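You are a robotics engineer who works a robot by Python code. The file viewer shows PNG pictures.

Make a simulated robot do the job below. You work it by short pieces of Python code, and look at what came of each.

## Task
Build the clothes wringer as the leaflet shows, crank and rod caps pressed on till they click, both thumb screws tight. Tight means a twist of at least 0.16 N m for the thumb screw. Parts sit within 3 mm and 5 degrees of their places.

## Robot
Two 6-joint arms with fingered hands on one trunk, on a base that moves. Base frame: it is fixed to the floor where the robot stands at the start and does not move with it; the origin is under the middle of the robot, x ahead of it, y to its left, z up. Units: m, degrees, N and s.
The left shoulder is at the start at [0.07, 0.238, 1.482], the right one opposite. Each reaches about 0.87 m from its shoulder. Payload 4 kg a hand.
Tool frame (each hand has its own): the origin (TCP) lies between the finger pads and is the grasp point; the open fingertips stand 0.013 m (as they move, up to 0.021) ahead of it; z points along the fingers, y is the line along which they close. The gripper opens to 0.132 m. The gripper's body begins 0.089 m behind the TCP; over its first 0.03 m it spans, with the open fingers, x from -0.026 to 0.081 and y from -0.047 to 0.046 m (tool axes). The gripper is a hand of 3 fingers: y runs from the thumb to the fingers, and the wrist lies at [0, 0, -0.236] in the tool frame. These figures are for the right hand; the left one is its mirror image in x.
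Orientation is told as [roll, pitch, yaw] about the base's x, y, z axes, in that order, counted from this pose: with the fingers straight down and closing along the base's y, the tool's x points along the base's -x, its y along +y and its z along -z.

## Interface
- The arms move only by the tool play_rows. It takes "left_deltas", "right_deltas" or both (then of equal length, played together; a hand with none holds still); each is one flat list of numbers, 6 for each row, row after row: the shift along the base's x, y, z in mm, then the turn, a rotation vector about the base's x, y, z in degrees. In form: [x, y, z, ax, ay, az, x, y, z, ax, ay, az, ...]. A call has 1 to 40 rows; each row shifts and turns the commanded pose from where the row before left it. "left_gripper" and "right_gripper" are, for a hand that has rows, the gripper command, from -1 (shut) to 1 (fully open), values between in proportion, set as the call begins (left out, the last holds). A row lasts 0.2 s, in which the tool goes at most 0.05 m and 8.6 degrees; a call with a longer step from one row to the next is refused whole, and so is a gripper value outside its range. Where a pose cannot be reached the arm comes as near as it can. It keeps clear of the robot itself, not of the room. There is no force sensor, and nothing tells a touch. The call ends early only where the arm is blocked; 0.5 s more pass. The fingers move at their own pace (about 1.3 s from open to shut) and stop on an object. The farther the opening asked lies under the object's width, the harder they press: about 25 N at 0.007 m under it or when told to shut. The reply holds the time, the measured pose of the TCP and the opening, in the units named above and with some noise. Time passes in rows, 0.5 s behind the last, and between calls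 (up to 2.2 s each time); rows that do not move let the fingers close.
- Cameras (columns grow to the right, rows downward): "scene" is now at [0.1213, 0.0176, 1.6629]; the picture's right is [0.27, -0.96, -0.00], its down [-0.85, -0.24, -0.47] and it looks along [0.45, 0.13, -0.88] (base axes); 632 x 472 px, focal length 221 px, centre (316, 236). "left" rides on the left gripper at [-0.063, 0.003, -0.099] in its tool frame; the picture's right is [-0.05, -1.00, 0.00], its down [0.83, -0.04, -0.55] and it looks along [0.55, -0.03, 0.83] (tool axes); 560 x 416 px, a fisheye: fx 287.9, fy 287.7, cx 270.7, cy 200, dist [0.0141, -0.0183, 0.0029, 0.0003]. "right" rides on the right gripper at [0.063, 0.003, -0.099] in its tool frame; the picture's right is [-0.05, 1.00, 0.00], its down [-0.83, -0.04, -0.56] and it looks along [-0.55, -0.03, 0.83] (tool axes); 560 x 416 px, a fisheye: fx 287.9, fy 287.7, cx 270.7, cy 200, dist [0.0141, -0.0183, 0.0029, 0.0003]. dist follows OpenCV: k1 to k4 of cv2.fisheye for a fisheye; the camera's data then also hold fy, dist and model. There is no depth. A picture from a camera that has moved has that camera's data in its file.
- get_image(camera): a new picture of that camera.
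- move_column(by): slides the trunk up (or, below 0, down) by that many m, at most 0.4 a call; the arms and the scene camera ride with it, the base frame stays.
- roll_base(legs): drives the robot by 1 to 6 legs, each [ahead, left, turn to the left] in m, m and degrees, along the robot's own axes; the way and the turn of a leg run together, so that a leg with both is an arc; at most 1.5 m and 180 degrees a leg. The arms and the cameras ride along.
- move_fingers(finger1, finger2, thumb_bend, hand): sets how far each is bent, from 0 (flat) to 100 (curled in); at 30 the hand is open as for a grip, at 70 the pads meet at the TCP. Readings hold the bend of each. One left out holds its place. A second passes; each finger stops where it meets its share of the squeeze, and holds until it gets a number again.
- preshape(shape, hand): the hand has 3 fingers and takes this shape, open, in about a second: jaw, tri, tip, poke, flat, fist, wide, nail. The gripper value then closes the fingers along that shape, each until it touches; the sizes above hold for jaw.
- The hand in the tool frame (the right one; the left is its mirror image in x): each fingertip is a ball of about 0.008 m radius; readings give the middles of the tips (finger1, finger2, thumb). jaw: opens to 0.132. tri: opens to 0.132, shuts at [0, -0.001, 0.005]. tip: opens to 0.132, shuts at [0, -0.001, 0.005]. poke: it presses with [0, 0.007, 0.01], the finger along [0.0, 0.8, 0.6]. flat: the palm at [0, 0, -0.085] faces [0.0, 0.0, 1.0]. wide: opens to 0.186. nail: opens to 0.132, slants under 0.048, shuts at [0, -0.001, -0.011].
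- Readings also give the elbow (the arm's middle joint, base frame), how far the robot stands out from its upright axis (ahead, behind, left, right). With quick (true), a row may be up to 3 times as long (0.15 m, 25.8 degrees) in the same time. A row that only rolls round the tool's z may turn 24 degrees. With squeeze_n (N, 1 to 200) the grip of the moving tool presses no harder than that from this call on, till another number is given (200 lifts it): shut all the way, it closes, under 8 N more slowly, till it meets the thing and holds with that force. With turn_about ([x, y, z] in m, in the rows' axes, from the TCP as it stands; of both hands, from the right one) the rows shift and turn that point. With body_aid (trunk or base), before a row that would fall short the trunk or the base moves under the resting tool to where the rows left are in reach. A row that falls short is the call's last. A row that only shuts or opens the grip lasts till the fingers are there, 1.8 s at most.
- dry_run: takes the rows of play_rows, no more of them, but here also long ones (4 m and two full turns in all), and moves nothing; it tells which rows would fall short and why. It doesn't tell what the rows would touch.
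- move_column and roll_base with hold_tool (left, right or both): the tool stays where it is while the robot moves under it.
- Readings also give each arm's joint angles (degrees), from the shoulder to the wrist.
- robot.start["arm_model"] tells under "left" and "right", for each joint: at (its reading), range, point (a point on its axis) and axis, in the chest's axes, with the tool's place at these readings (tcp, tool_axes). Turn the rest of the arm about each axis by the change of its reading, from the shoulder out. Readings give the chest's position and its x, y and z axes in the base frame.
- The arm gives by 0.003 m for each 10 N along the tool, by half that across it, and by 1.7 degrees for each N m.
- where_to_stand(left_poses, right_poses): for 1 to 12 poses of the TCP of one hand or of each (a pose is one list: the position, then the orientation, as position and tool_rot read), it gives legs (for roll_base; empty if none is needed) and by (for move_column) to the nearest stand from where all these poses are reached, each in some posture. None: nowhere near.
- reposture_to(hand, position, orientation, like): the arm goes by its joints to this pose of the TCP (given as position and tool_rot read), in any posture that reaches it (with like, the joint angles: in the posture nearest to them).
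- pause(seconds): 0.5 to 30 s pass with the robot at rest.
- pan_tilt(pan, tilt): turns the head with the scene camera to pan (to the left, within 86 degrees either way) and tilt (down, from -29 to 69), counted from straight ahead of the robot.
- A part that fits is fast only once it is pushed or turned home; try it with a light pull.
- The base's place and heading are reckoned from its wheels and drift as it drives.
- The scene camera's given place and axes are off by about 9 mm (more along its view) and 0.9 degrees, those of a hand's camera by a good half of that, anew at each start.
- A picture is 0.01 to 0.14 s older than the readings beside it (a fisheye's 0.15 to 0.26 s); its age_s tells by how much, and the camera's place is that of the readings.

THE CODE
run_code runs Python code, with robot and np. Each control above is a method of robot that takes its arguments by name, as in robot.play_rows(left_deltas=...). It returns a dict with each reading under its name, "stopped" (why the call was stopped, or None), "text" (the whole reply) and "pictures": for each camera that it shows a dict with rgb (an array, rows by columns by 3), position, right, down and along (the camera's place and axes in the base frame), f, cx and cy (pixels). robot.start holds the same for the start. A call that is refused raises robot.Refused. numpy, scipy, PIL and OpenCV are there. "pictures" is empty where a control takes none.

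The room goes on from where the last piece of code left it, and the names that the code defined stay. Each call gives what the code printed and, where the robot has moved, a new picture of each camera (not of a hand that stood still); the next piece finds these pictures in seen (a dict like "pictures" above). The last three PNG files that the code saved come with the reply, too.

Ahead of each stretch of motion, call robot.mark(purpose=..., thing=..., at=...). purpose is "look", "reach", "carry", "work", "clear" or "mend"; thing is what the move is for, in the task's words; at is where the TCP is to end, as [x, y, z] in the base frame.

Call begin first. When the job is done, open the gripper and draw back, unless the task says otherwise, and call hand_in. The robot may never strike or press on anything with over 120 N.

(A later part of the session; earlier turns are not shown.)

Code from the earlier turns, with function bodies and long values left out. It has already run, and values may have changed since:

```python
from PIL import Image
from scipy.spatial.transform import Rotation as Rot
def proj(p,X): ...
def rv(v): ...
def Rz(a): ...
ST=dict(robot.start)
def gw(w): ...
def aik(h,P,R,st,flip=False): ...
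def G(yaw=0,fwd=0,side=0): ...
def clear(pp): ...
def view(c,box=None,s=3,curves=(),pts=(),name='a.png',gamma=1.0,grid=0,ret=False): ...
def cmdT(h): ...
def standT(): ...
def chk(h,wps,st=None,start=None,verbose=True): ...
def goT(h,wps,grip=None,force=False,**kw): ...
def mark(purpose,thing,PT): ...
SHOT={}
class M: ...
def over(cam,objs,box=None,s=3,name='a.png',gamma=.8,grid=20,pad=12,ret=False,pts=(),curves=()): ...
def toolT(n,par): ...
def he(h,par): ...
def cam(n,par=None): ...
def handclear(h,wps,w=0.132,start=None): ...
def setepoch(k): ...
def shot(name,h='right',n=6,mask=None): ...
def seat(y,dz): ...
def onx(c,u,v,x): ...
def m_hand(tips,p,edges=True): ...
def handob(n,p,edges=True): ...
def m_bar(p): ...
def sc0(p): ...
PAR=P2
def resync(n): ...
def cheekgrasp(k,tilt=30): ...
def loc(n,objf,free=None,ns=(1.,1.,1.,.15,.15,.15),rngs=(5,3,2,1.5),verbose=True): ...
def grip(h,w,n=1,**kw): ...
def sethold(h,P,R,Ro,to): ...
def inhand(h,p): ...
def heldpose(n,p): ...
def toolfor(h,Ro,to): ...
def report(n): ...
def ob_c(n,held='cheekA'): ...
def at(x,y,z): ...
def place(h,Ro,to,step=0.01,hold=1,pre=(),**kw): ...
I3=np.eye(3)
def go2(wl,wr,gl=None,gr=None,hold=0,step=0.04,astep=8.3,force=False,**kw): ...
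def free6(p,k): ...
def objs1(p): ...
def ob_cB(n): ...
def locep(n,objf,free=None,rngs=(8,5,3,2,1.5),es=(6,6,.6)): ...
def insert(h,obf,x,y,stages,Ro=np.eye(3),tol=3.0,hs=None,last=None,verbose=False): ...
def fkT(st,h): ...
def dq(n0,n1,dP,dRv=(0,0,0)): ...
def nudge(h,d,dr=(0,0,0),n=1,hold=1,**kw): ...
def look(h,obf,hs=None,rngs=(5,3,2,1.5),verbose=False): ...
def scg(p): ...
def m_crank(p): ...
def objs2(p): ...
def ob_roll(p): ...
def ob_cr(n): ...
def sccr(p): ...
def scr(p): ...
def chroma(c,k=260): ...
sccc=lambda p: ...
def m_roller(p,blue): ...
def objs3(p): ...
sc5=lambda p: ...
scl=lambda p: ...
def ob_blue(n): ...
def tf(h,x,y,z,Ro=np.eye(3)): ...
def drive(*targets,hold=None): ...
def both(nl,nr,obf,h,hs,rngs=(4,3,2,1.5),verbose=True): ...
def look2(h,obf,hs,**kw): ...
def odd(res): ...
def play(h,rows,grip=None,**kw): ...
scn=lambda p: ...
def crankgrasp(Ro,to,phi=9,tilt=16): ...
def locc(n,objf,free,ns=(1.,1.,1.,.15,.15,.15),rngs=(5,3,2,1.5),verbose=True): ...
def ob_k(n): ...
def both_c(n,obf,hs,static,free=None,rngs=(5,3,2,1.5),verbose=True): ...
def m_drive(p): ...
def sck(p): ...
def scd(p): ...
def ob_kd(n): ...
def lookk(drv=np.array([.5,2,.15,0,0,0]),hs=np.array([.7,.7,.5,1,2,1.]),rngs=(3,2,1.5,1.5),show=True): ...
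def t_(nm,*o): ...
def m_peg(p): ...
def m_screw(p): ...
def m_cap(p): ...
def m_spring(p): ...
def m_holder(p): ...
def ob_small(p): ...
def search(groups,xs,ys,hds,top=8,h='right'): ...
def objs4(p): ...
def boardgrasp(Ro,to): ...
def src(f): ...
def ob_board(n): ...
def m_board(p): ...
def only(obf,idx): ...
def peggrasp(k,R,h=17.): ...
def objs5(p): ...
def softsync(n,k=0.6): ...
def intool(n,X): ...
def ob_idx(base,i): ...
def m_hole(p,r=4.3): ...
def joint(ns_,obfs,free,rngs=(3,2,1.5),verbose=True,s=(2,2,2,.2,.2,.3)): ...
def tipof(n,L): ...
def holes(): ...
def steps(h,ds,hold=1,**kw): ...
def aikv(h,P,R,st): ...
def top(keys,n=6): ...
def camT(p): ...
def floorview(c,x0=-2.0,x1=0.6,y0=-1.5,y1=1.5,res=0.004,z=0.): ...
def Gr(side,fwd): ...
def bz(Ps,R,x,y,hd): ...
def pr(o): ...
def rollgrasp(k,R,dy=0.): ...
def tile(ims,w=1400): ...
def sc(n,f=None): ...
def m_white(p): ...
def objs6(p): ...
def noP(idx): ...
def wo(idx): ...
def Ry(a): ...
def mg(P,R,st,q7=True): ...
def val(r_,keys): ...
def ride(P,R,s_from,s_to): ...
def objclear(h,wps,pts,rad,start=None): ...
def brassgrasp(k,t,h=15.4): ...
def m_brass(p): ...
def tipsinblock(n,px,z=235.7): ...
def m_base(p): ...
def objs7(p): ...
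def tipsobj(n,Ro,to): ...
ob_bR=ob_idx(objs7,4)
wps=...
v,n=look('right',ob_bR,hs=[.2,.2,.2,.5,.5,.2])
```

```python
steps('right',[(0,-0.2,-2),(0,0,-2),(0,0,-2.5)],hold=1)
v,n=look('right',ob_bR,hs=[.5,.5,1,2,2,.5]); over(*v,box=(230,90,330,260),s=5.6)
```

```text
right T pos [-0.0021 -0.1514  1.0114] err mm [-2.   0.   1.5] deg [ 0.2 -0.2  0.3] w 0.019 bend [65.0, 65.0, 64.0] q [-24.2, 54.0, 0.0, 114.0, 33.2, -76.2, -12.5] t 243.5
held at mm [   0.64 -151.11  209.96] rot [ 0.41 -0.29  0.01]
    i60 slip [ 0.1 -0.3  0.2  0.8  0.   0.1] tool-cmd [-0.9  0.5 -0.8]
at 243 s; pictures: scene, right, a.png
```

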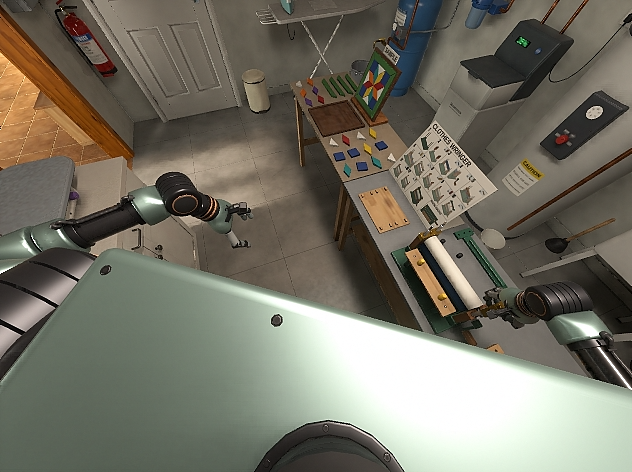

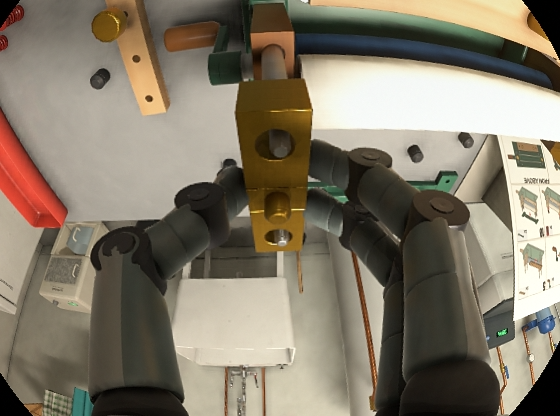

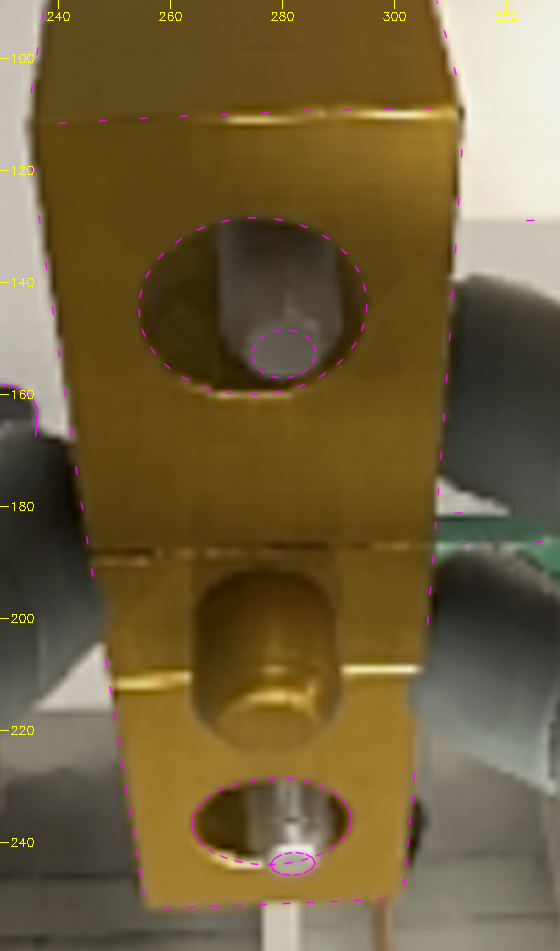

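```python
steps('right',[(0,0,2.2),(-0.2,0.5,0),(-0.2,0.5,0)],hold=2)
v,n=look('right',ob_bR,hs=[.5,.5,1,2,2,.5]); over(*v,box=(230,90,330,260),s=5.6)
```

```text
right T pos [-0.002  -0.1514  1.0116] err mm [-1.5 -0.9 -0.5] deg [ 0.2 -0.1  0.3] w 0.019 bend [65.0, 65.0, 64.0] q [-24.3, 54.3, 0.0, 114.1, 33.4, -76.2, -12.2] t 244.5
held at mm [   0.77 -151.06  209.86] rot [ 0.52 -0.26  0.12]
    i61 slip [ 0.   0.  -0.2  0.1 -0.   0.1] tool-cmd [-0.4 -0.5 -2.9]
at 245 s; pictures: scene, a.png
```

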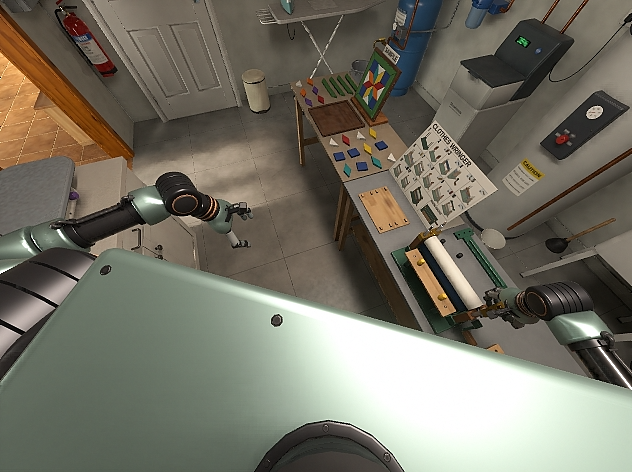

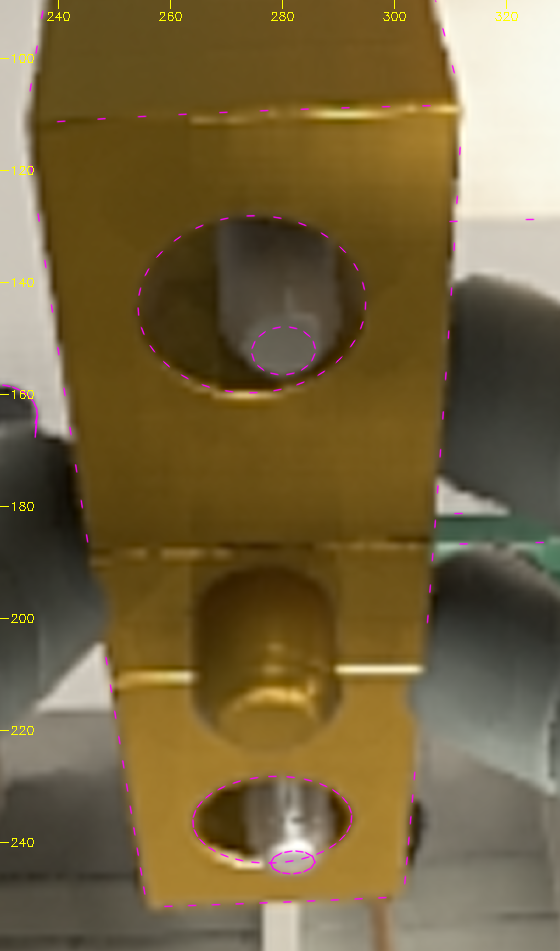

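```python
steps('right',[(-0.2,0.4,0.7),(-0.1,0.4,0)],hold=2)
v,n=look('right',ob_bR,hs=[.5,.5,1,2,2,.5]); over(*v,box=(230,90,330,260),s=5.6)
```

```text
right T pos [-0.0023 -0.1508  1.0096] err mm [-1.6 -1.1 -3.2] deg [ 0.2 -0.   0.3] w 0.019 bend [65.0, 65.0, 64.0] q [-24.1, 53.9, 0.0, 114.1, 33.2, -76.6, -12.4] t 245.4
held at mm [   0.74 -150.24  209.58] rot [ 0.35 -0.3   0.08]
    i62 slip [ 0.  -0.1 -0.2 -0.2 -0.1 -0. ] tool-cmd [-0.1 -0.4 -3.7]
at 245 s; pictures: scene, a.png
```

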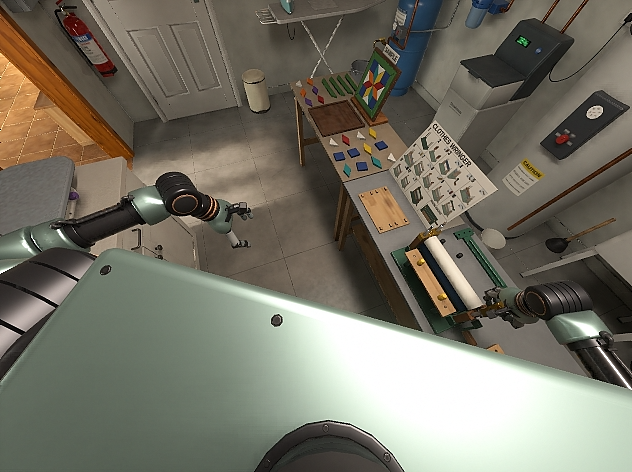

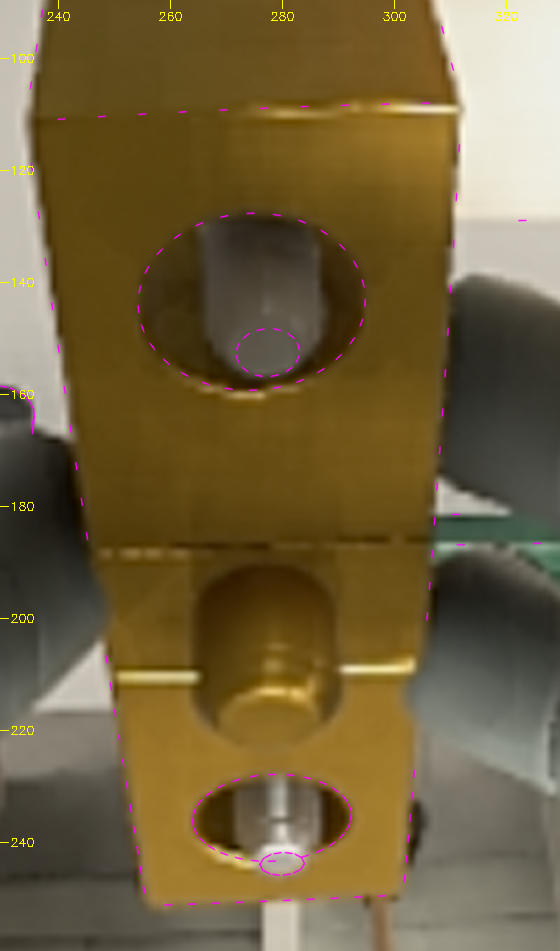

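```python
steps('right',[(-0.45,0.3,0),(0,0,-1.0),(0,0,-1.0)],hold=1)
v,n=look('right',ob_bR,hs=[.5,.5,1,2,2,.5]); over(*v,box=(230,90,330,260),s=5.6)
```

```text
right T pos [-0.0021 -0.1507  1.0085] err mm [-0.9 -1.3 -2.3] deg [ 0.2 -0.1  0.3] w 0.019 bend [65.0, 65.0, 64.0] q [-24.0, 53.2, 0.0, 113.9, 32.7, -76.6, -12.8] t 246.3
held at mm [   0.33 -150.2   207.71] rot [ 0.25 -0.31  0.1 ]
    i63 slip [ 0.1 -0.  -0.  -0.1 -0.  -0. ] tool-cmd [-0.1 -0.6 -3.6]
at 246 s; pictures: scene, a.png
```

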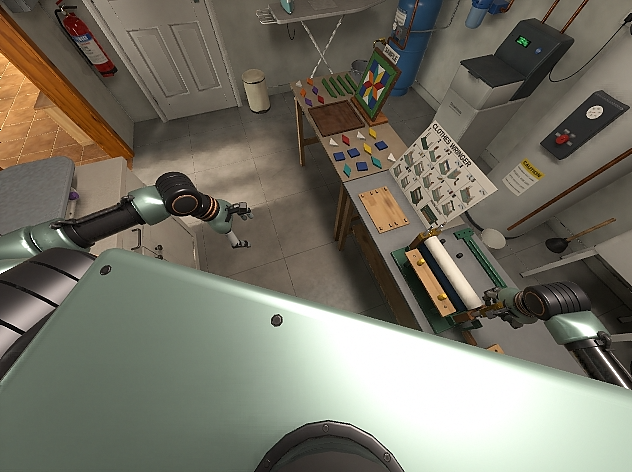

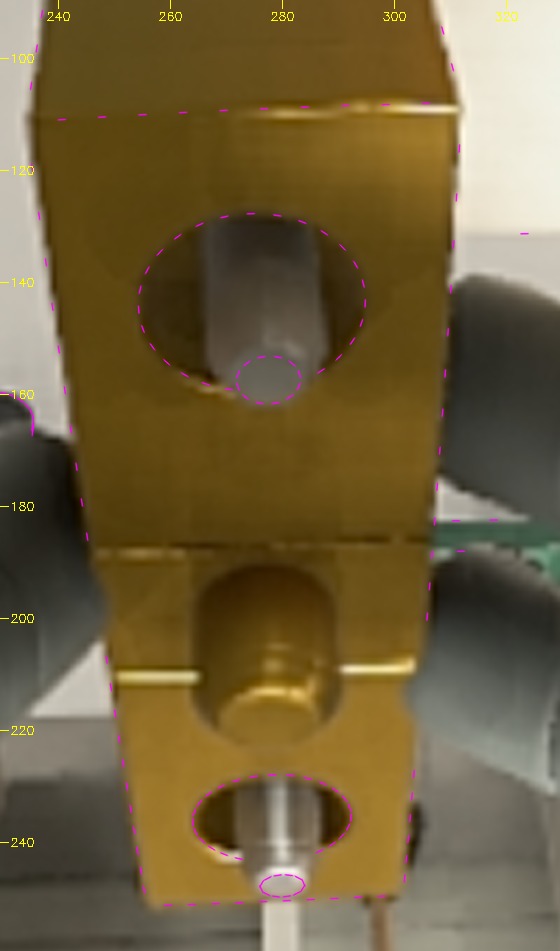

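```python
steps('right',[(0,0,-4),(0,0,-7),(0,0,-9),(0,0,-9),(0,0,-7),(0,0,-4),(0,0,-2)],hold=2)
v,n=look('right',ob_bR,hs=[.5,.5,1,2,2,.5]); over(*v,box=(0,0,560,416),s=2)
P,R=toolT(n,PAR); print(np.round((np.array(ST['right_fingertips'])@R.T+P-at(0,0,0))*1000,1))
```

```text
right T pos [-0.0027 -0.1503  0.9661] err mm [-1.5 -0.9 -2.7] deg [ 0.2 -0.   0.3] w 0.019 bend [65.0, 65.0, 64.0] q [-21.3, 43.6, 0.0, 107.0, 26.2, -74.8, -20.2] t 248.2
held at mm [   0.64 -149.46  165.3 ] rot [ 0.48 -0.11  0.03]
    i64 slip [-0.4 -0.2  0.   0.3  0.2 -0. ] tool-cmd [ 0.6  0.3 -4. ]
[[ -10.8 -131.6  175.1]
 [  12.4 -131.9  182.9]
 [   0.2 -166.7  179.6]]
at 248 s; pictures: scene, right, a.png
```

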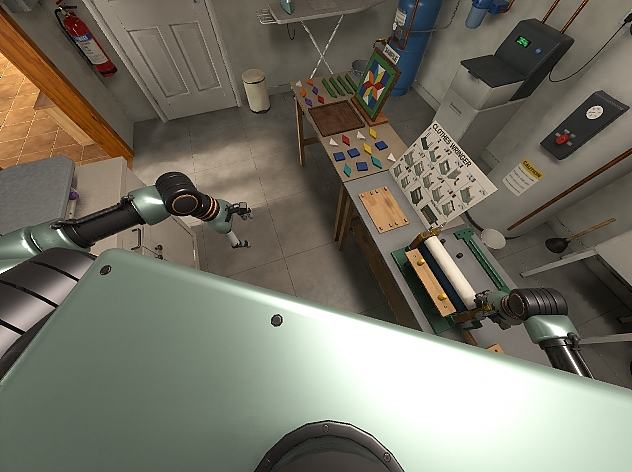

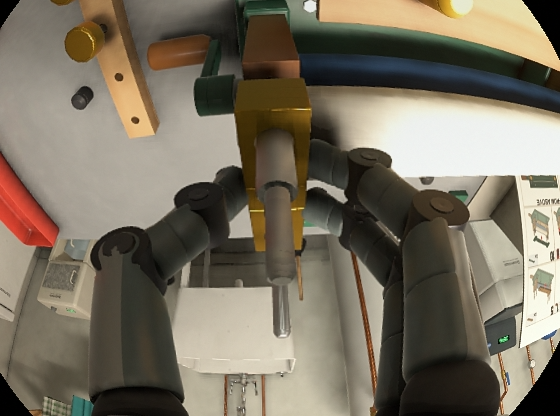

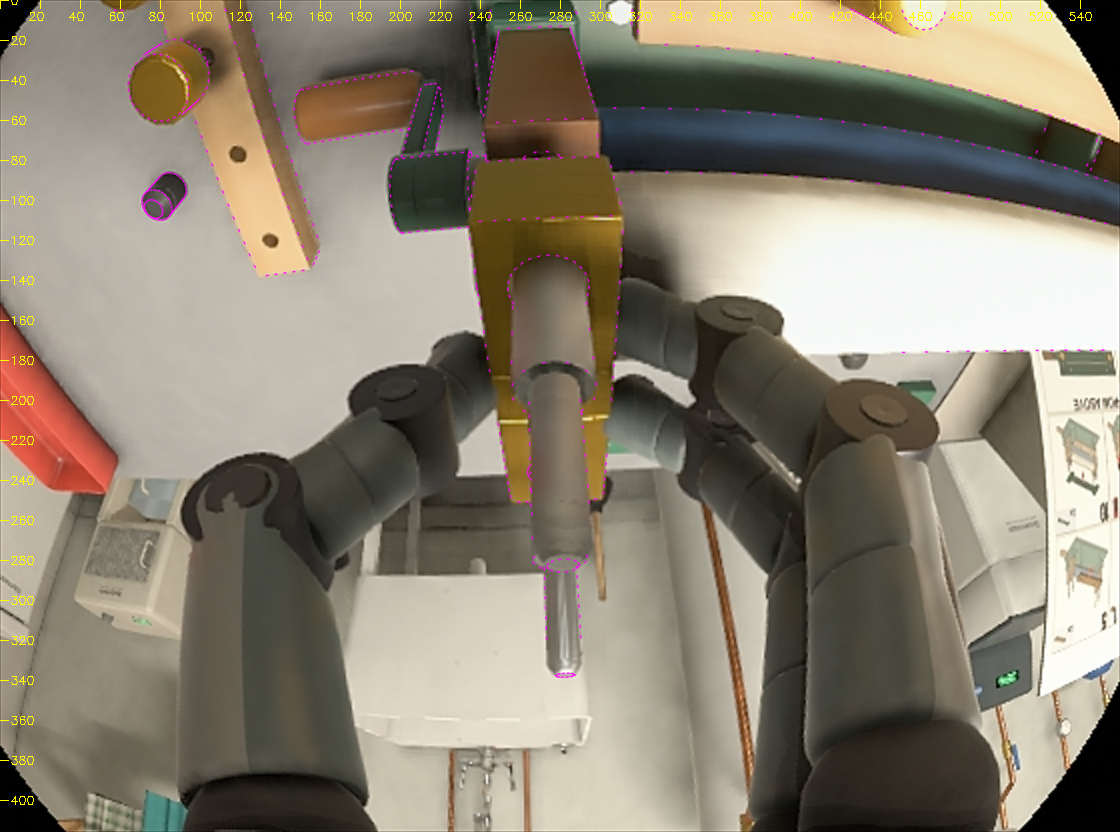

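```python
P,R=cmdT('right'); mark('clear','brass block',P+[0,0,0.085])
steps('right',[(0,0,2.5)],hold=2,grip=gw(0.036))
PAR['bR']=np.array([0,-149.67,149.,0,0,0])
def objs8(p):
    o=objs7(p); o[4]=(o[4][0],*free6(p,'bR')); return o
shot('g8','right'); v=loc('g8',objs8,{'bR':[.7,.7,4,1.5,1.5,.7],'white':[.5,1,.5,0,0,.2],'crankp':[0,1,0,0,4,0]},ns=(1.5,1.5,1.5,.15,.15,.2),rngs=(8,5,3,2,1.5)); over(*v,box=(130,0,380,280),s=3.4)
```

```text
right T pos [-0.0021 -0.1497  0.9678] err mm [-0.9 -0.3 -3.5] deg [ 0.2 -0.1  0.3] w 0.0348 bend [59.0, 59.0, 60.0] q [-21.4, 43.9, 0.0, 107.5, 26.3, -75.1, -19.8] t 249.4
edges n:median px ['724:0.31']
   n_g8 [ 0.01  0.18 -0.15 -0.02 -0.13 -0.01] +- [0.09 0.04 0.08 0.02 0.04 0.03]
   bR [   0.23 -149.68  149.03    0.17   -0.16    0.22] +- [0.31 0.23 0.32 0.66 0.3  0.12]
   white [ -0.78  -0.34 145.59   0.     0.     0.04] +- [0.23 0.13 0.31 0.   0.   0.08]
   crankp [   0.62 -171.89   98.55   -0.16   97.93   -0.26] +- [0.   0.12 0.   0.   0.16 0.  ]
at 249 s; pictures: scene, right, a.png
```

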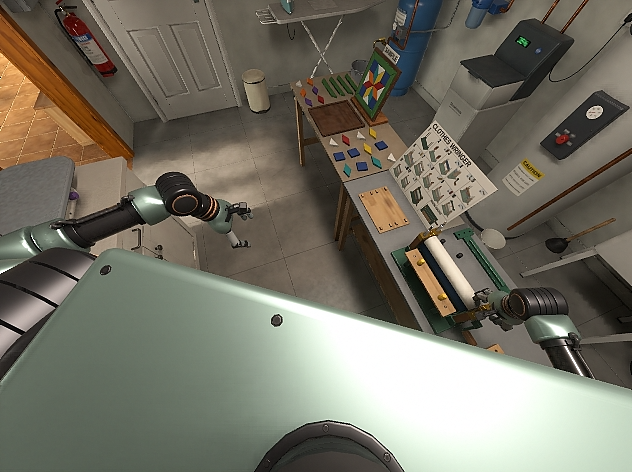

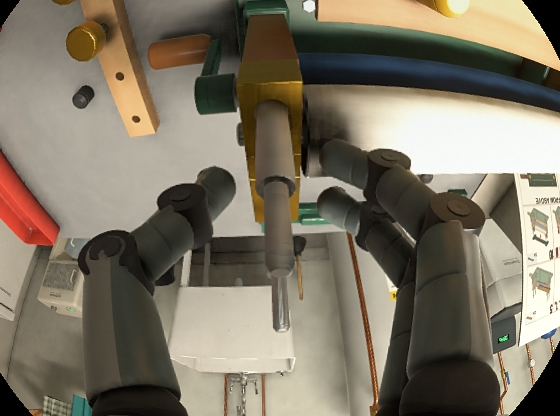

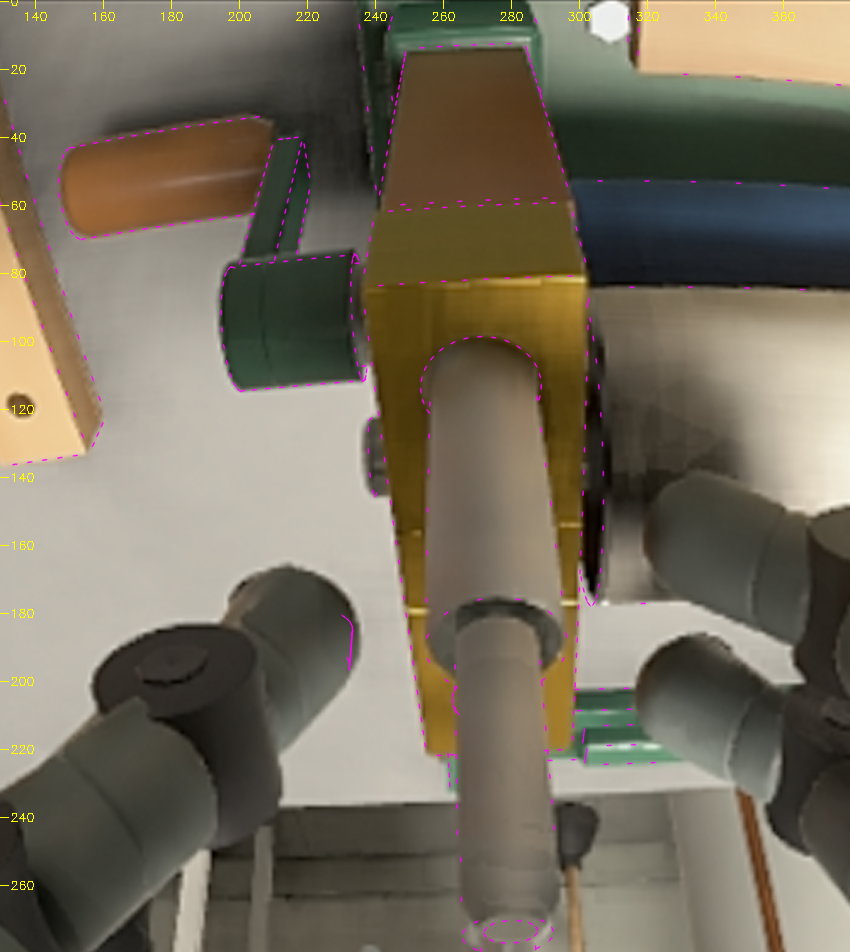

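```python
Image.fromarray(tile([view(cam('i57'),(0,0,140,240),4,ret=True,grid=20),view(cam('p3'),(0,0,120,360),2.6,ret=True,grid=20),view(cam('g8'),(0,120,100,270),5,ret=True,grid=20)])).save('a.png')
c=camT(robot.start['pictures']['scene'])
for z in(0.781,0.83):
    pass
Image.fromarray(np.hstack([floorview(c,x0=-0.25,x1=0.35,y0=-0.8,y1=-0.2,res=0.001,z=z) for z in(0.781,0.831)])).save('b.png')
```

```text
at 249 s; pictures: a.png, b.png
```

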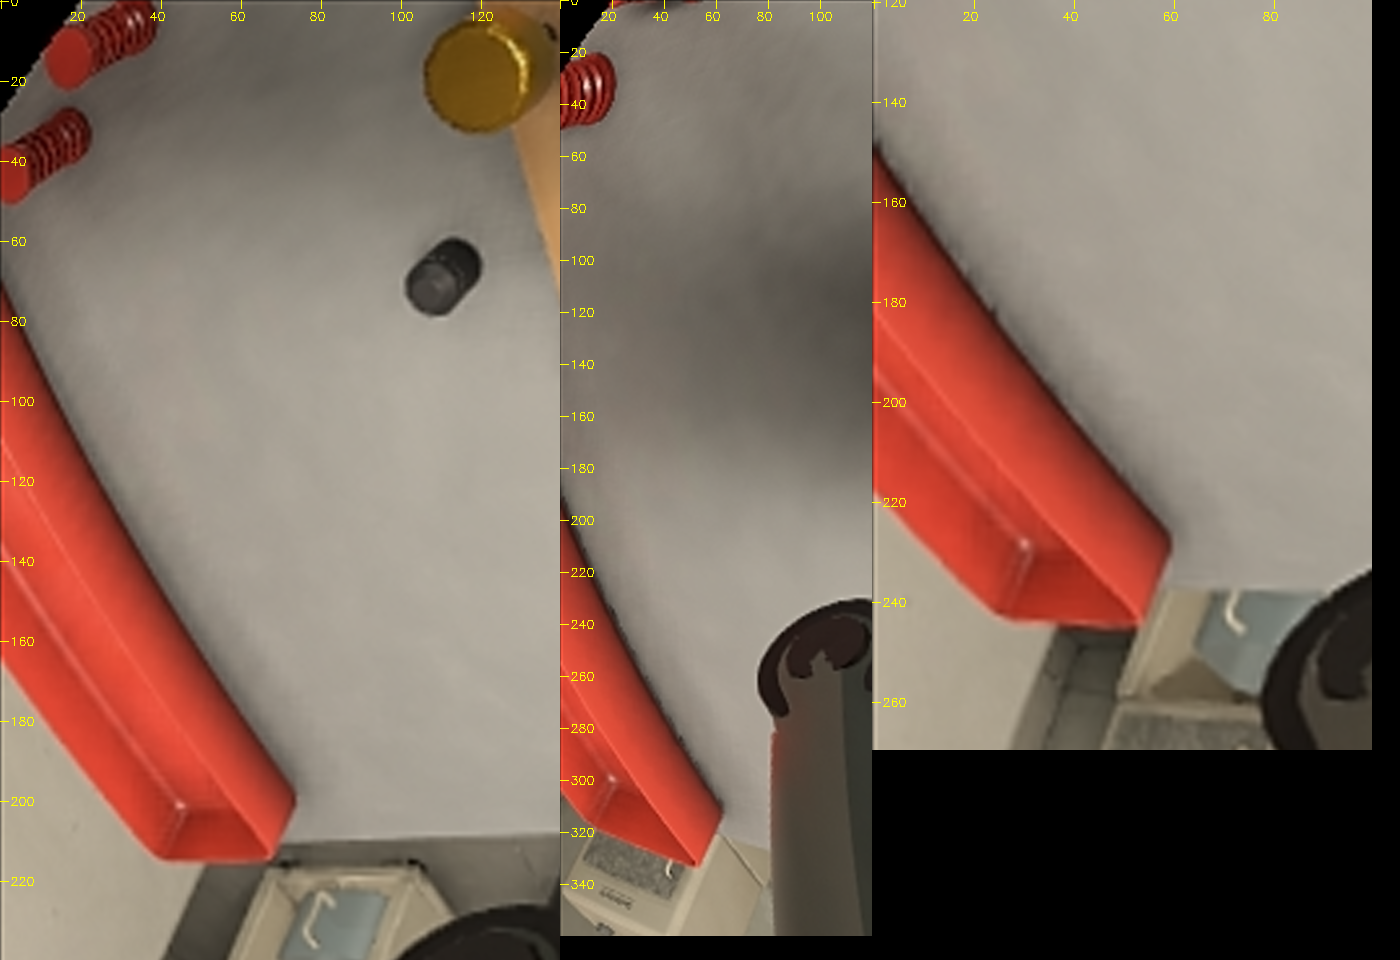

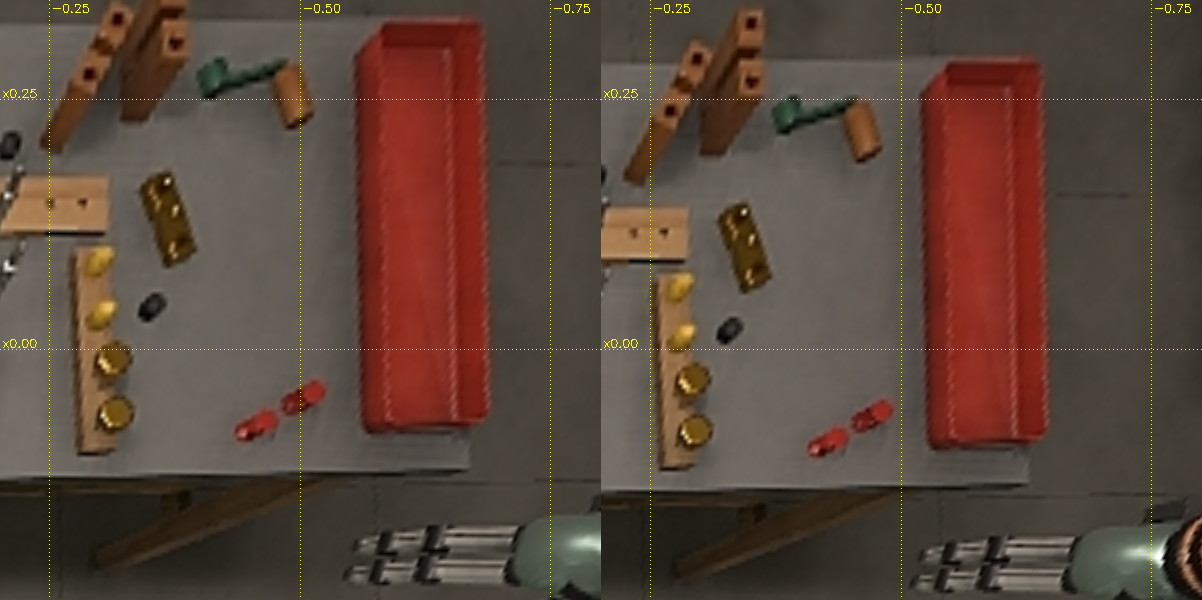

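```python
def extra_obs():
    m=M(); m.Box((-110,-660,0),(300,-555,48),None); m.Box((-140,-670,-30),(330,640,0),None); m.Box((-110,250,0),(50,545,22),None)
    lf=M(); lf.Box((0,185,0),(12,640,295),None)
    return [(m,I3,at(0,0,0)),(lf,rv([0,30,0]),at(112,0,0))]
def solids(objs,skip=()):
    B=[];C=[]
    for i,o in enumerate(list(objs)+extra_obs()):
        if i in skip: continue
        m,R,t=o[:3]
        for s_ in m.sol:
            if s_[0]=='box': B.append((R,t+R@(s_[1]+s_[2])/2000,(s_[2]-s_[1])/2000,i))
            else:
                a=t+R@s_[1]/1000; b=t+R@s_[2]/1000; L_=np.linalg.norm(b-a); C.append(((a+b)/2,(b-a)/L_,L_/2,s_[3]/1000,i))
    return [np.array(x) for x in zip(*B)],[np.array(x) for x in zip(*C)]
def sdist(S_,X):
    (BR,Bc,Bh,Bi),(Cc,Ca,Ch,Cr,Ci)=S_
    d=np.abs(np.einsum('nbj,bjk->nbk',X[:,None]-Bc,BR))-Bh; db=np.linalg.norm(np.maximum(d,0),axis=2)+np.minimum(d.max(2),0)
    e=X[:,None]-Cc; z=(e*Ca).sum(2); r_=np.sqrt(np.maximum((e*e).sum(2)-z*z,0))-Cr; z=np.abs(z)-Ch; dc=np.hypot(np.maximum(r_,0),np.maximum(z,0))+np.minimum(np.maximum(r_,z),0)
    D=np.hstack([db,dc]); return D.min(1),np.r_[Bi,Ci][D.argmin(1)]
def handballs(w,h='right',held=()):
    y=w/2+.0082; L_=[((.063,0,-.108),.024),((.05,0,-.135),.03),((0,0,-.13),.045),((0,0,-.18),.045),((0,0,-.236),.055)]
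    yd=np.interp(y,[.008,.035,.074],[.028,.045,.067]); zd=np.interp(y,[.008,.035,.074],[-.009,-.016,-.02]); ym=np.interp(y,[.008,.035,.074],[.046,.054,.057]); zm=np.interp(y,[.008,.035,.074],[-.039,-.047,-.049])
    for sg in(1,-1):
        for x in((.012,-.012) if sg>0 else(0,)):
            L_+=[((x,sg*y,.005),.0083),((x,sg*(y+yd)/2,(zd+.005)/2),.0095),((x,sg*yd,zd),.0125),((x,sg*(yd+ym)/2,(zd+zm)/2),.012),((x,sg*ym,zm),.0145),((x,sg*(ym+.032)/2,(zm-.095)/2),.014),((x,sg*.032,-.095),.014)]
    c=np.array([l[0] for l in L_]); r_=np.array([l[1] for l in L_])
    if h=='left': c[:,0]*=-1
    if len(held):
        Rh,th=inhand(h,PAR); c=np.vstack([c,[th+Rh@np.array(q[:3])/1000 for q in held]]); r_=np.r_[r_,[q[3]/1000 for q in held]]
    return c,r_
def dense(start,wps,step=0.012,astep=4):
    p,R=start; out=[]
    for w in wps:
        d=w[0]-p; a=Rot.from_matrix(w[1]@R.T).as_rotvec(); n=max(1,int(np.ceil(max(np.linalg.norm(d)/step,np.degrees(np.linalg.norm(a))/astep))))
        Rs=Rot.from_rotvec(np.outer(np.arange(1,n+1)/n,a)).as_matrix()
        out+=[(p+d*(i+1)/n,Rs[i]@R) for i in range(n)]; p,R=w[0],w[1]
    return out
def pathclear(wps,w,objs,skip=(),held=(),start=None,h='right',verbose=True):
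    S_=solids(objs,skip); c,r_=handballs(w,h,held); ps=dense(cmdT(h) if start is None else start,wps,0.006,2)
    X=np.vstack([P+c@R.T for P,R in ps]); d,i=sdist(S_,X); d=d-np.tile(r_,len(ps)); k=d.argmin()
    if verbose: print('clearance %.1f mm: ball %d vs obj %d at'%(d[k]*1000,k%len(c),i[k]),np.round((ps[k//len(c)][0]-at(0,0,0))*1000))
    return d[k]
def plan(A,B,w,objs,skip=(),held=(),nv=3,init=None,st=None,iters=700,cl=0.022,mm=12,h='right',seed=0,tiltw=0.0012,maxtilt=22):
    """via points between the poses A and B"""
    rng=np.random.default_rng(seed); st=standT() if st is None else st; S_=solids(objs,skip); c,r_=handballs(w,h,held)
    a=Rot.from_matrix(B[1]@A[1].T).as_rotvec(); ts=np.arange(1,nv+1)/(nv+1); Rm=[Rot.from_rotvec(a*t).as_matrix()@A[1] for t in ts]
    x=np.zeros((nv,6)); x[:,:3]=[A[0]+(B[0]-A[0])*t for t in ts] if init is None else [at(*q) for q in init]
    def mk(x): return [(x[i,:3],rv(x[i,3:])@Rm[i]) for i in range(nv)]
    def cost(x,info=False):
        if np.abs(x[:,3:5]).max()>maxtilt: return 1e9
        wp=mk(x)+[B]; ps=dense(A,wp,0.018,6); X=np.vstack([P+c@R.T for P,R in ps]); d=(sdist(S_,X)[0]-np.tile(r_,len(ps))).reshape(len(ps),-1).min(1)
        Pp=np.array([p[0] for p in ps]); need=np.minimum(cl,0.008+0.3*np.minimum(np.linalg.norm(Pp-A[0],axis=1),np.linalg.norm(Pp-B[0],axis=1)))
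        ms=np.array([(lambda r:r[1] if r[2] is None else min(r[1],clear(r[2])*300))(aik(h,P,R,st)) for P,R in ps[::2]])
        pts=np.array([A[0]]+[q[0] for q in wp]); seg=np.diff(pts,axis=0); L_=np.linalg.norm(seg,axis=1)
        Rs=[A[1]]+[q[1] for q in wp]; ang=np.array([np.degrees(np.linalg.norm(Rot.from_matrix(b@a_.T).as_rotvec())) for a_,b in zip(Rs,Rs[1:])])
        v=np.maximum(L_,ang*0.0055).sum()+0.5*L_.sum()+tiltw*ang.sum()+1.5*(np.diff(seg,axis=0)**2).sum()+20*np.maximum(need-d,0).max()+1.5*np.maximum(need-d,0).sum()+0.03*max(0,mm-ms.min())+0.002*np.maximum(mm-ms,0).sum()
        return (v,L_.sum(),ang.sum(),d.min(),ms.min()) if info else v
    f=cost(x)
    for it in range(iters):
        s=0.9*(1-it/iters)+0.1; y=x.copy(); k=rng.random(nv)<0.5; k[rng.integers(nv)]=True
        dx=rng.normal(size=6)*np.array([.02,.02,.02,4,4,3])*s*(rng.random(6)<0.6); y[k]+=dx; g=cost(y)
        if g<f: x,f=y,g
    print('cost %.2f length %.3f turn %.0f clear %.4f margin %.1f'%cost(x,True)); print(np.round(np.c_[(x[:,:3]-at(0,0,0))*1000,x[:,3:]]))
    return mk(x)+[B]
import time
st=standT()
for yaw in(-60,-20,0,60,90,120): print(yaw,[np.round(aik('right',at(x,y,z),G(yaw),st)[0][-1]) for x,y,z in((-97,-451,32),(-70,-498,32),(-9,-232,34))],[round(mg(at(x,y,z),G(yaw),st)) for x,y,z in((-97,-451,32),(-97,-451,70),(-70,-498,32),(-70,-498,70),(-9,-232,34),(-9,-232,90))])
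for y in(-150,150): print([ (np.round(aik('right',at(0,y,z),G(0),st)[0]),round(mg(at(0,y,z),G(0),st))) for z in(203,225,255)])
```

```text
-60 [np.float64(2.0), np.float64(-17.0), np.float64(11.0)] [18, 8, 21, 9, 12, 21]
-20 [np.float64(-38.0), np.float64(-57.0), np.float64(-29.0)] [18, 8, 21, 9, 12, 21]
0 [np.float64(-58.0), np.float64(-77.0), np.float64(-49.0)] [18, 8, 21, 9, 12, 21]
60 [np.float64(-118.0), np.float64(-137.0), np.float64(-109.0)] [18, 8, 21, 9, 12, 21]
90 [np.float64(-148.0), np.float64(-167.0), np.float64(-139.0)] [18, 8, 5, 9, 12, 21]
120 [np.float64(-178.0), np.float64(163.0), np.float64(-169.0)] [-6, 5, 9, 0, 3, 11]
[(array([-13.,  48.,  99.,  47., -83., -28.]), 32), (array([-14.,  52., 102.,  51., -84., -25.]), 28), (array([-15.,  59., 106.,  56., -83., -21.]), 21)]
[(array([ 40.,   6.,  46.,   4., -87., -39.]), 11), (array([ 39.,   6.,  52.,   4., -91., -38.]), 11), (array([ 39.,   6.,  57.,   5., -97., -38.]), 11)]
at 249 s; pictures: none, as the robot has not moved
```

```python
resync('g8')
def vgrasp(k,R,h,dy=0.0022): return at(*PAR[k][:2],PAR[k][2]+h)-R@np.array([0,dy,0.005]),R
P,R=cmdT('right'); Pg,Rg=vgrasp('spr1',G(-20),26)
A=(P+[-0.066,0,0.008],R); B=(Pg+[0,0,0.028],Rg)
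t0=time.time(); wps=[A+(0.035,)]+plan(A,B,0.036,objs8(PAR),init=[(-95,-230,165),(-100,-320,125),(-98,-410,90)]); print(time.time()-t0)
pathclear(wps,0.036,objs8(PAR)); chk('right',wps)
```

```text
resync [-0.1  0.5 -4. ] [ 0.23 -0.29  0.25]
cost 0.56 length 0.339 turn 39 clear 0.0167 margin 12.0
[[ -95. -213.  166.   -2.   -0.    4.]
 [-101. -312.  118.   -7.   10.    4.]
 [ -96. -395.   79.   -6.    9.   -1.]]
12.958314895629883
clearance 5.0 mm: ball 5 vs obj 8 at [  -7. -149.  187.]
rows 12 min margin 10.9 at row 11 [-55.  52.  80.  65. -30. -31.] end q [-55.  52.  80.  65. -30. -31.] rod clearance 0.137 max joint step 10
at 249 s; pictures: none, as the robot has not moved
```

```python
mark('reach','red spring',Pg)
goT('right',wps,step=0.048,hold=3)
shot('s1','right'); v=loc('s1',objs8,{'spr1':[2,2,0,0,0,0],'spr2':[2,2,0,0,0,0]},ns=(1.5,1.5,1.5,.2,.2,.3),rngs=(8,5,3,2,1.5)); over(*v,box=(0,0,560,416),s=2)
print(intool('s1',at(*PAR['spr1'][:2],26)))
```

```text
rows 12 min margin 10.9 at row 11 [-55.  52.  80.  65. -30. -31.] end q [-55.  52.  80.  65. -30. -31.] rod clearance 0.137 max joint step 10
right T pos [-0.0971 -0.4526  0.8428] err mm [0.7 0.7 2.6] deg [-0.1 -0.1 -0.2] w 0.0349 bend [59.0, 59.0, 60.0] q [-56.8, 53.5, 0.0, 81.0, 66.6, -28.7, -29.9] t 252.4
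edges n:median px ['371:0.23']
   n_s1 [ 0.99  1.18 -2.34  0.06 -0.1  -0.09] +- [0.14 0.28 0.37 0.11 0.06 0.04]
   spr1 [ -97.59 -449.79    0.      0.      0.      0.  ] +- [0.24 0.32 0.   0.   0.   0.  ]
   spr2 [ -70.94 -497.16    0.      0.      0.      0.  ] +- [0.43 0.45 0.   0.   0.   0.  ]
[ 1.4  0.9 33.3]
at 252 s; pictures: scene, right, a.png
```

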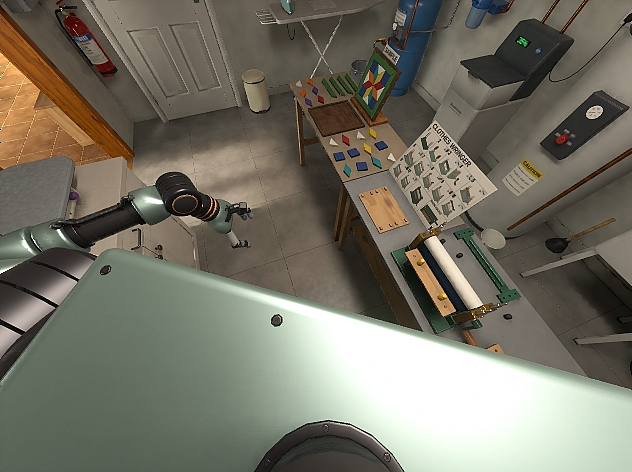

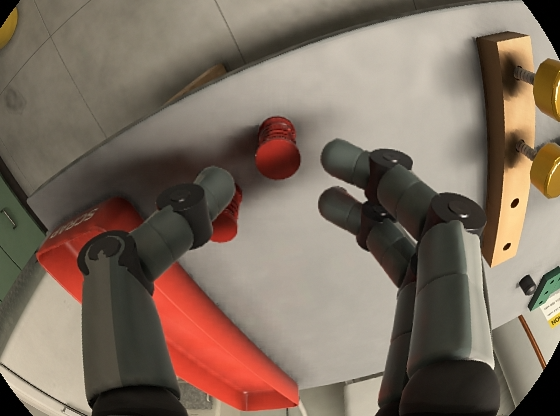

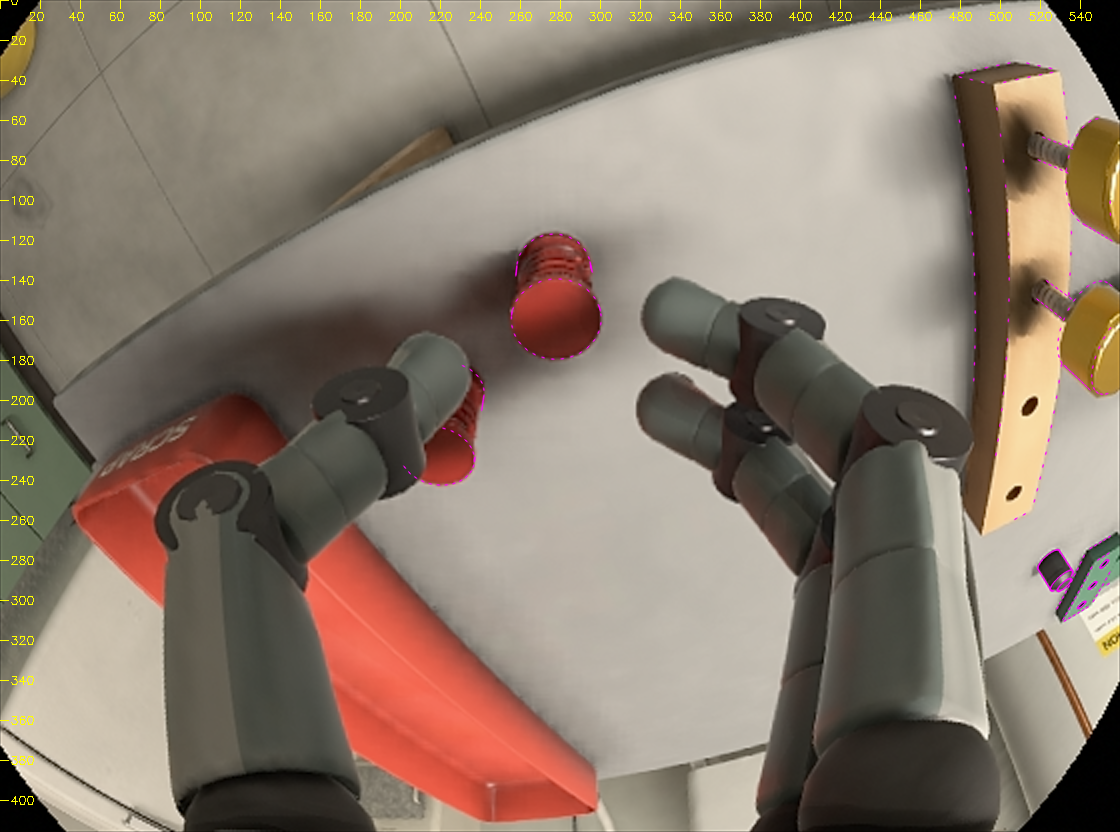

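```python
Image.fromarray(tile([view(cam('s1'),(245,105,310,190),8,ret=True,gamma=.7),view(cam('i57'),(0,0,50,55),10,ret=True,gamma=.7)])).save('a.png')
cands=[]
for k,p in SHOT.items():
    try:
        c=cam(k)
    except Exception as e: continue
    for s_ in('spr1','spr2'):
        X=at(*PAR[s_][:2],17); uv=proj(c,X); d=X-c['position']
        if 15<uv[0]<545 and 15<uv[1]<400 and d@c['along']>0: cands.append((round(np.linalg.norm(d),3),k,s_,np.round(uv),round(np.degrees(np.arcsin(-d[2]/np.linalg.norm(d))))))
print(*sorted(cands,key=lambda t:t[0])[:12],sep='\n')
```

```text
(np.float64(0.154), 's1', 'spr1', array([277., 146.]), 66)
(np.float64(0.178), 's1', 'spr2', array([222., 210.]), 52)
(np.float64(0.303), 'R1', 'spr1', array([197., 101.]), 70)
(np.float64(0.325), 'R1', 'spr2', array([159., 128.]), 61)
(np.float64(0.378), 'R0', 'spr1', array([354., 219.]), 49)
(np.float64(0.396), 'R0', 'spr2', array([324., 243.]), 46)
(np.float64(0.418), 'R5', 'spr1', array([299., 144.]), 39)
(np.float64(0.423), 'R6', 'spr1', array([330., 144.]), 38)
(np.float64(0.423), 'r14', 'spr1', array([330., 144.]), 38)
(np.float64(0.423), 'r15', 'spr1', array([330., 143.]), 38)
(np.float64(0.424), 'r16', 'spr1', array([330., 144.]), 38)
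(np.float64(0.424), 'R8', 'spr1', array([331., 144.]), 38)
at 252 s; pictures: a.png
```

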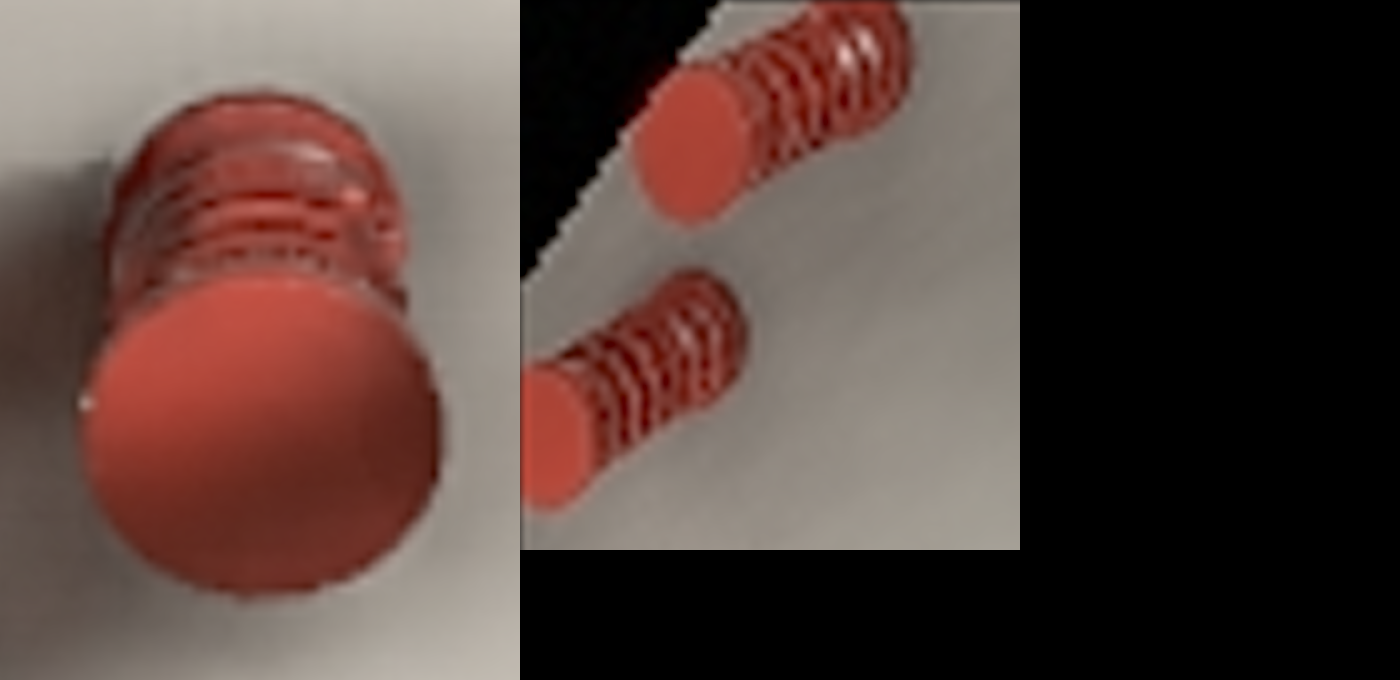

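```python
softsync('s1',0.7)
Pg,Rg=vgrasp('spr1',G(-20),23)
goT('right',[(Pg+[0,0,0.014],Rg,0.018),(Pg,Rg,0.014)],hold=2)
shot('s2','right'); v=loc('s2',objs8,ns=(1.5,1.5,1.5,.2,.2,.3),rngs=(6,4,3,2,1.5))
scs=joint(['s1','s2'],[objs8,objs8],{'spr1':[1,1,0,0,0,0],'spr2':[1,1,0,0,0,0],'spring':[.3,.7,0,0]}); over(*scs[1],box=(160,90,380,280),s=5)
print(intool('s2',at(*PAR['spr1'][:2],23)))
```

```text
softsync [1.2 2.2 0.3] [-0.01 -0.09 -0.22]
rows 2 min margin 15.4 at row 0 [-51.  48.  76.  65. -32. -35.] end q [-47.  45.  72.  65. -33. -39.] rod clearance 0.261 max joint step 4
right T pos [-0.1003 -0.4537  0.8105] err mm [-1.9 -1.8  1.3] deg [-0.1  0.  -0.2] w 0.0349 bend [59.0, 59.0, 60.0] q [-48.8, 46.4, 0.0, 73.0, 66.1, -31.5, -38.8] t 253.3
edges n:median px ['254:0.18']
   n_s2 [ 0.53  1.54 -0.58  0.09 -0.01 -0.05] +- [0.12 0.09 0.14 0.07 0.06 0.03]
edges n:median px ['370:0.21', '258:0.18']
   n_s1 [ 0.99  1.11 -2.18  0.04 -0.09 -0.07] +- [0.13 0.24 0.35 0.1  0.06 0.04]
   n_s2 [ 0.67  1.34 -0.28  0.04 -0.   -0.01] +- [0.16 0.26 0.31 0.1  0.07 0.05]
   spr1 [ -97.9  -449.81    0.      0.      0.      0.  ] +- [0.2  0.28 0.   0.   0.   0.  ]
   spr2 [ -71.57 -496.81    0.      0.      0.      0.  ] +- [0.33 0.37 0.   0.   0.   0.  ]
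   spring [10.82 34.94  9.    3.  ] +- [0.06 0.28 0.   0.  ]
[0.2 3.2 5.7]
at 253 s; pictures: scene, right, a.png
```

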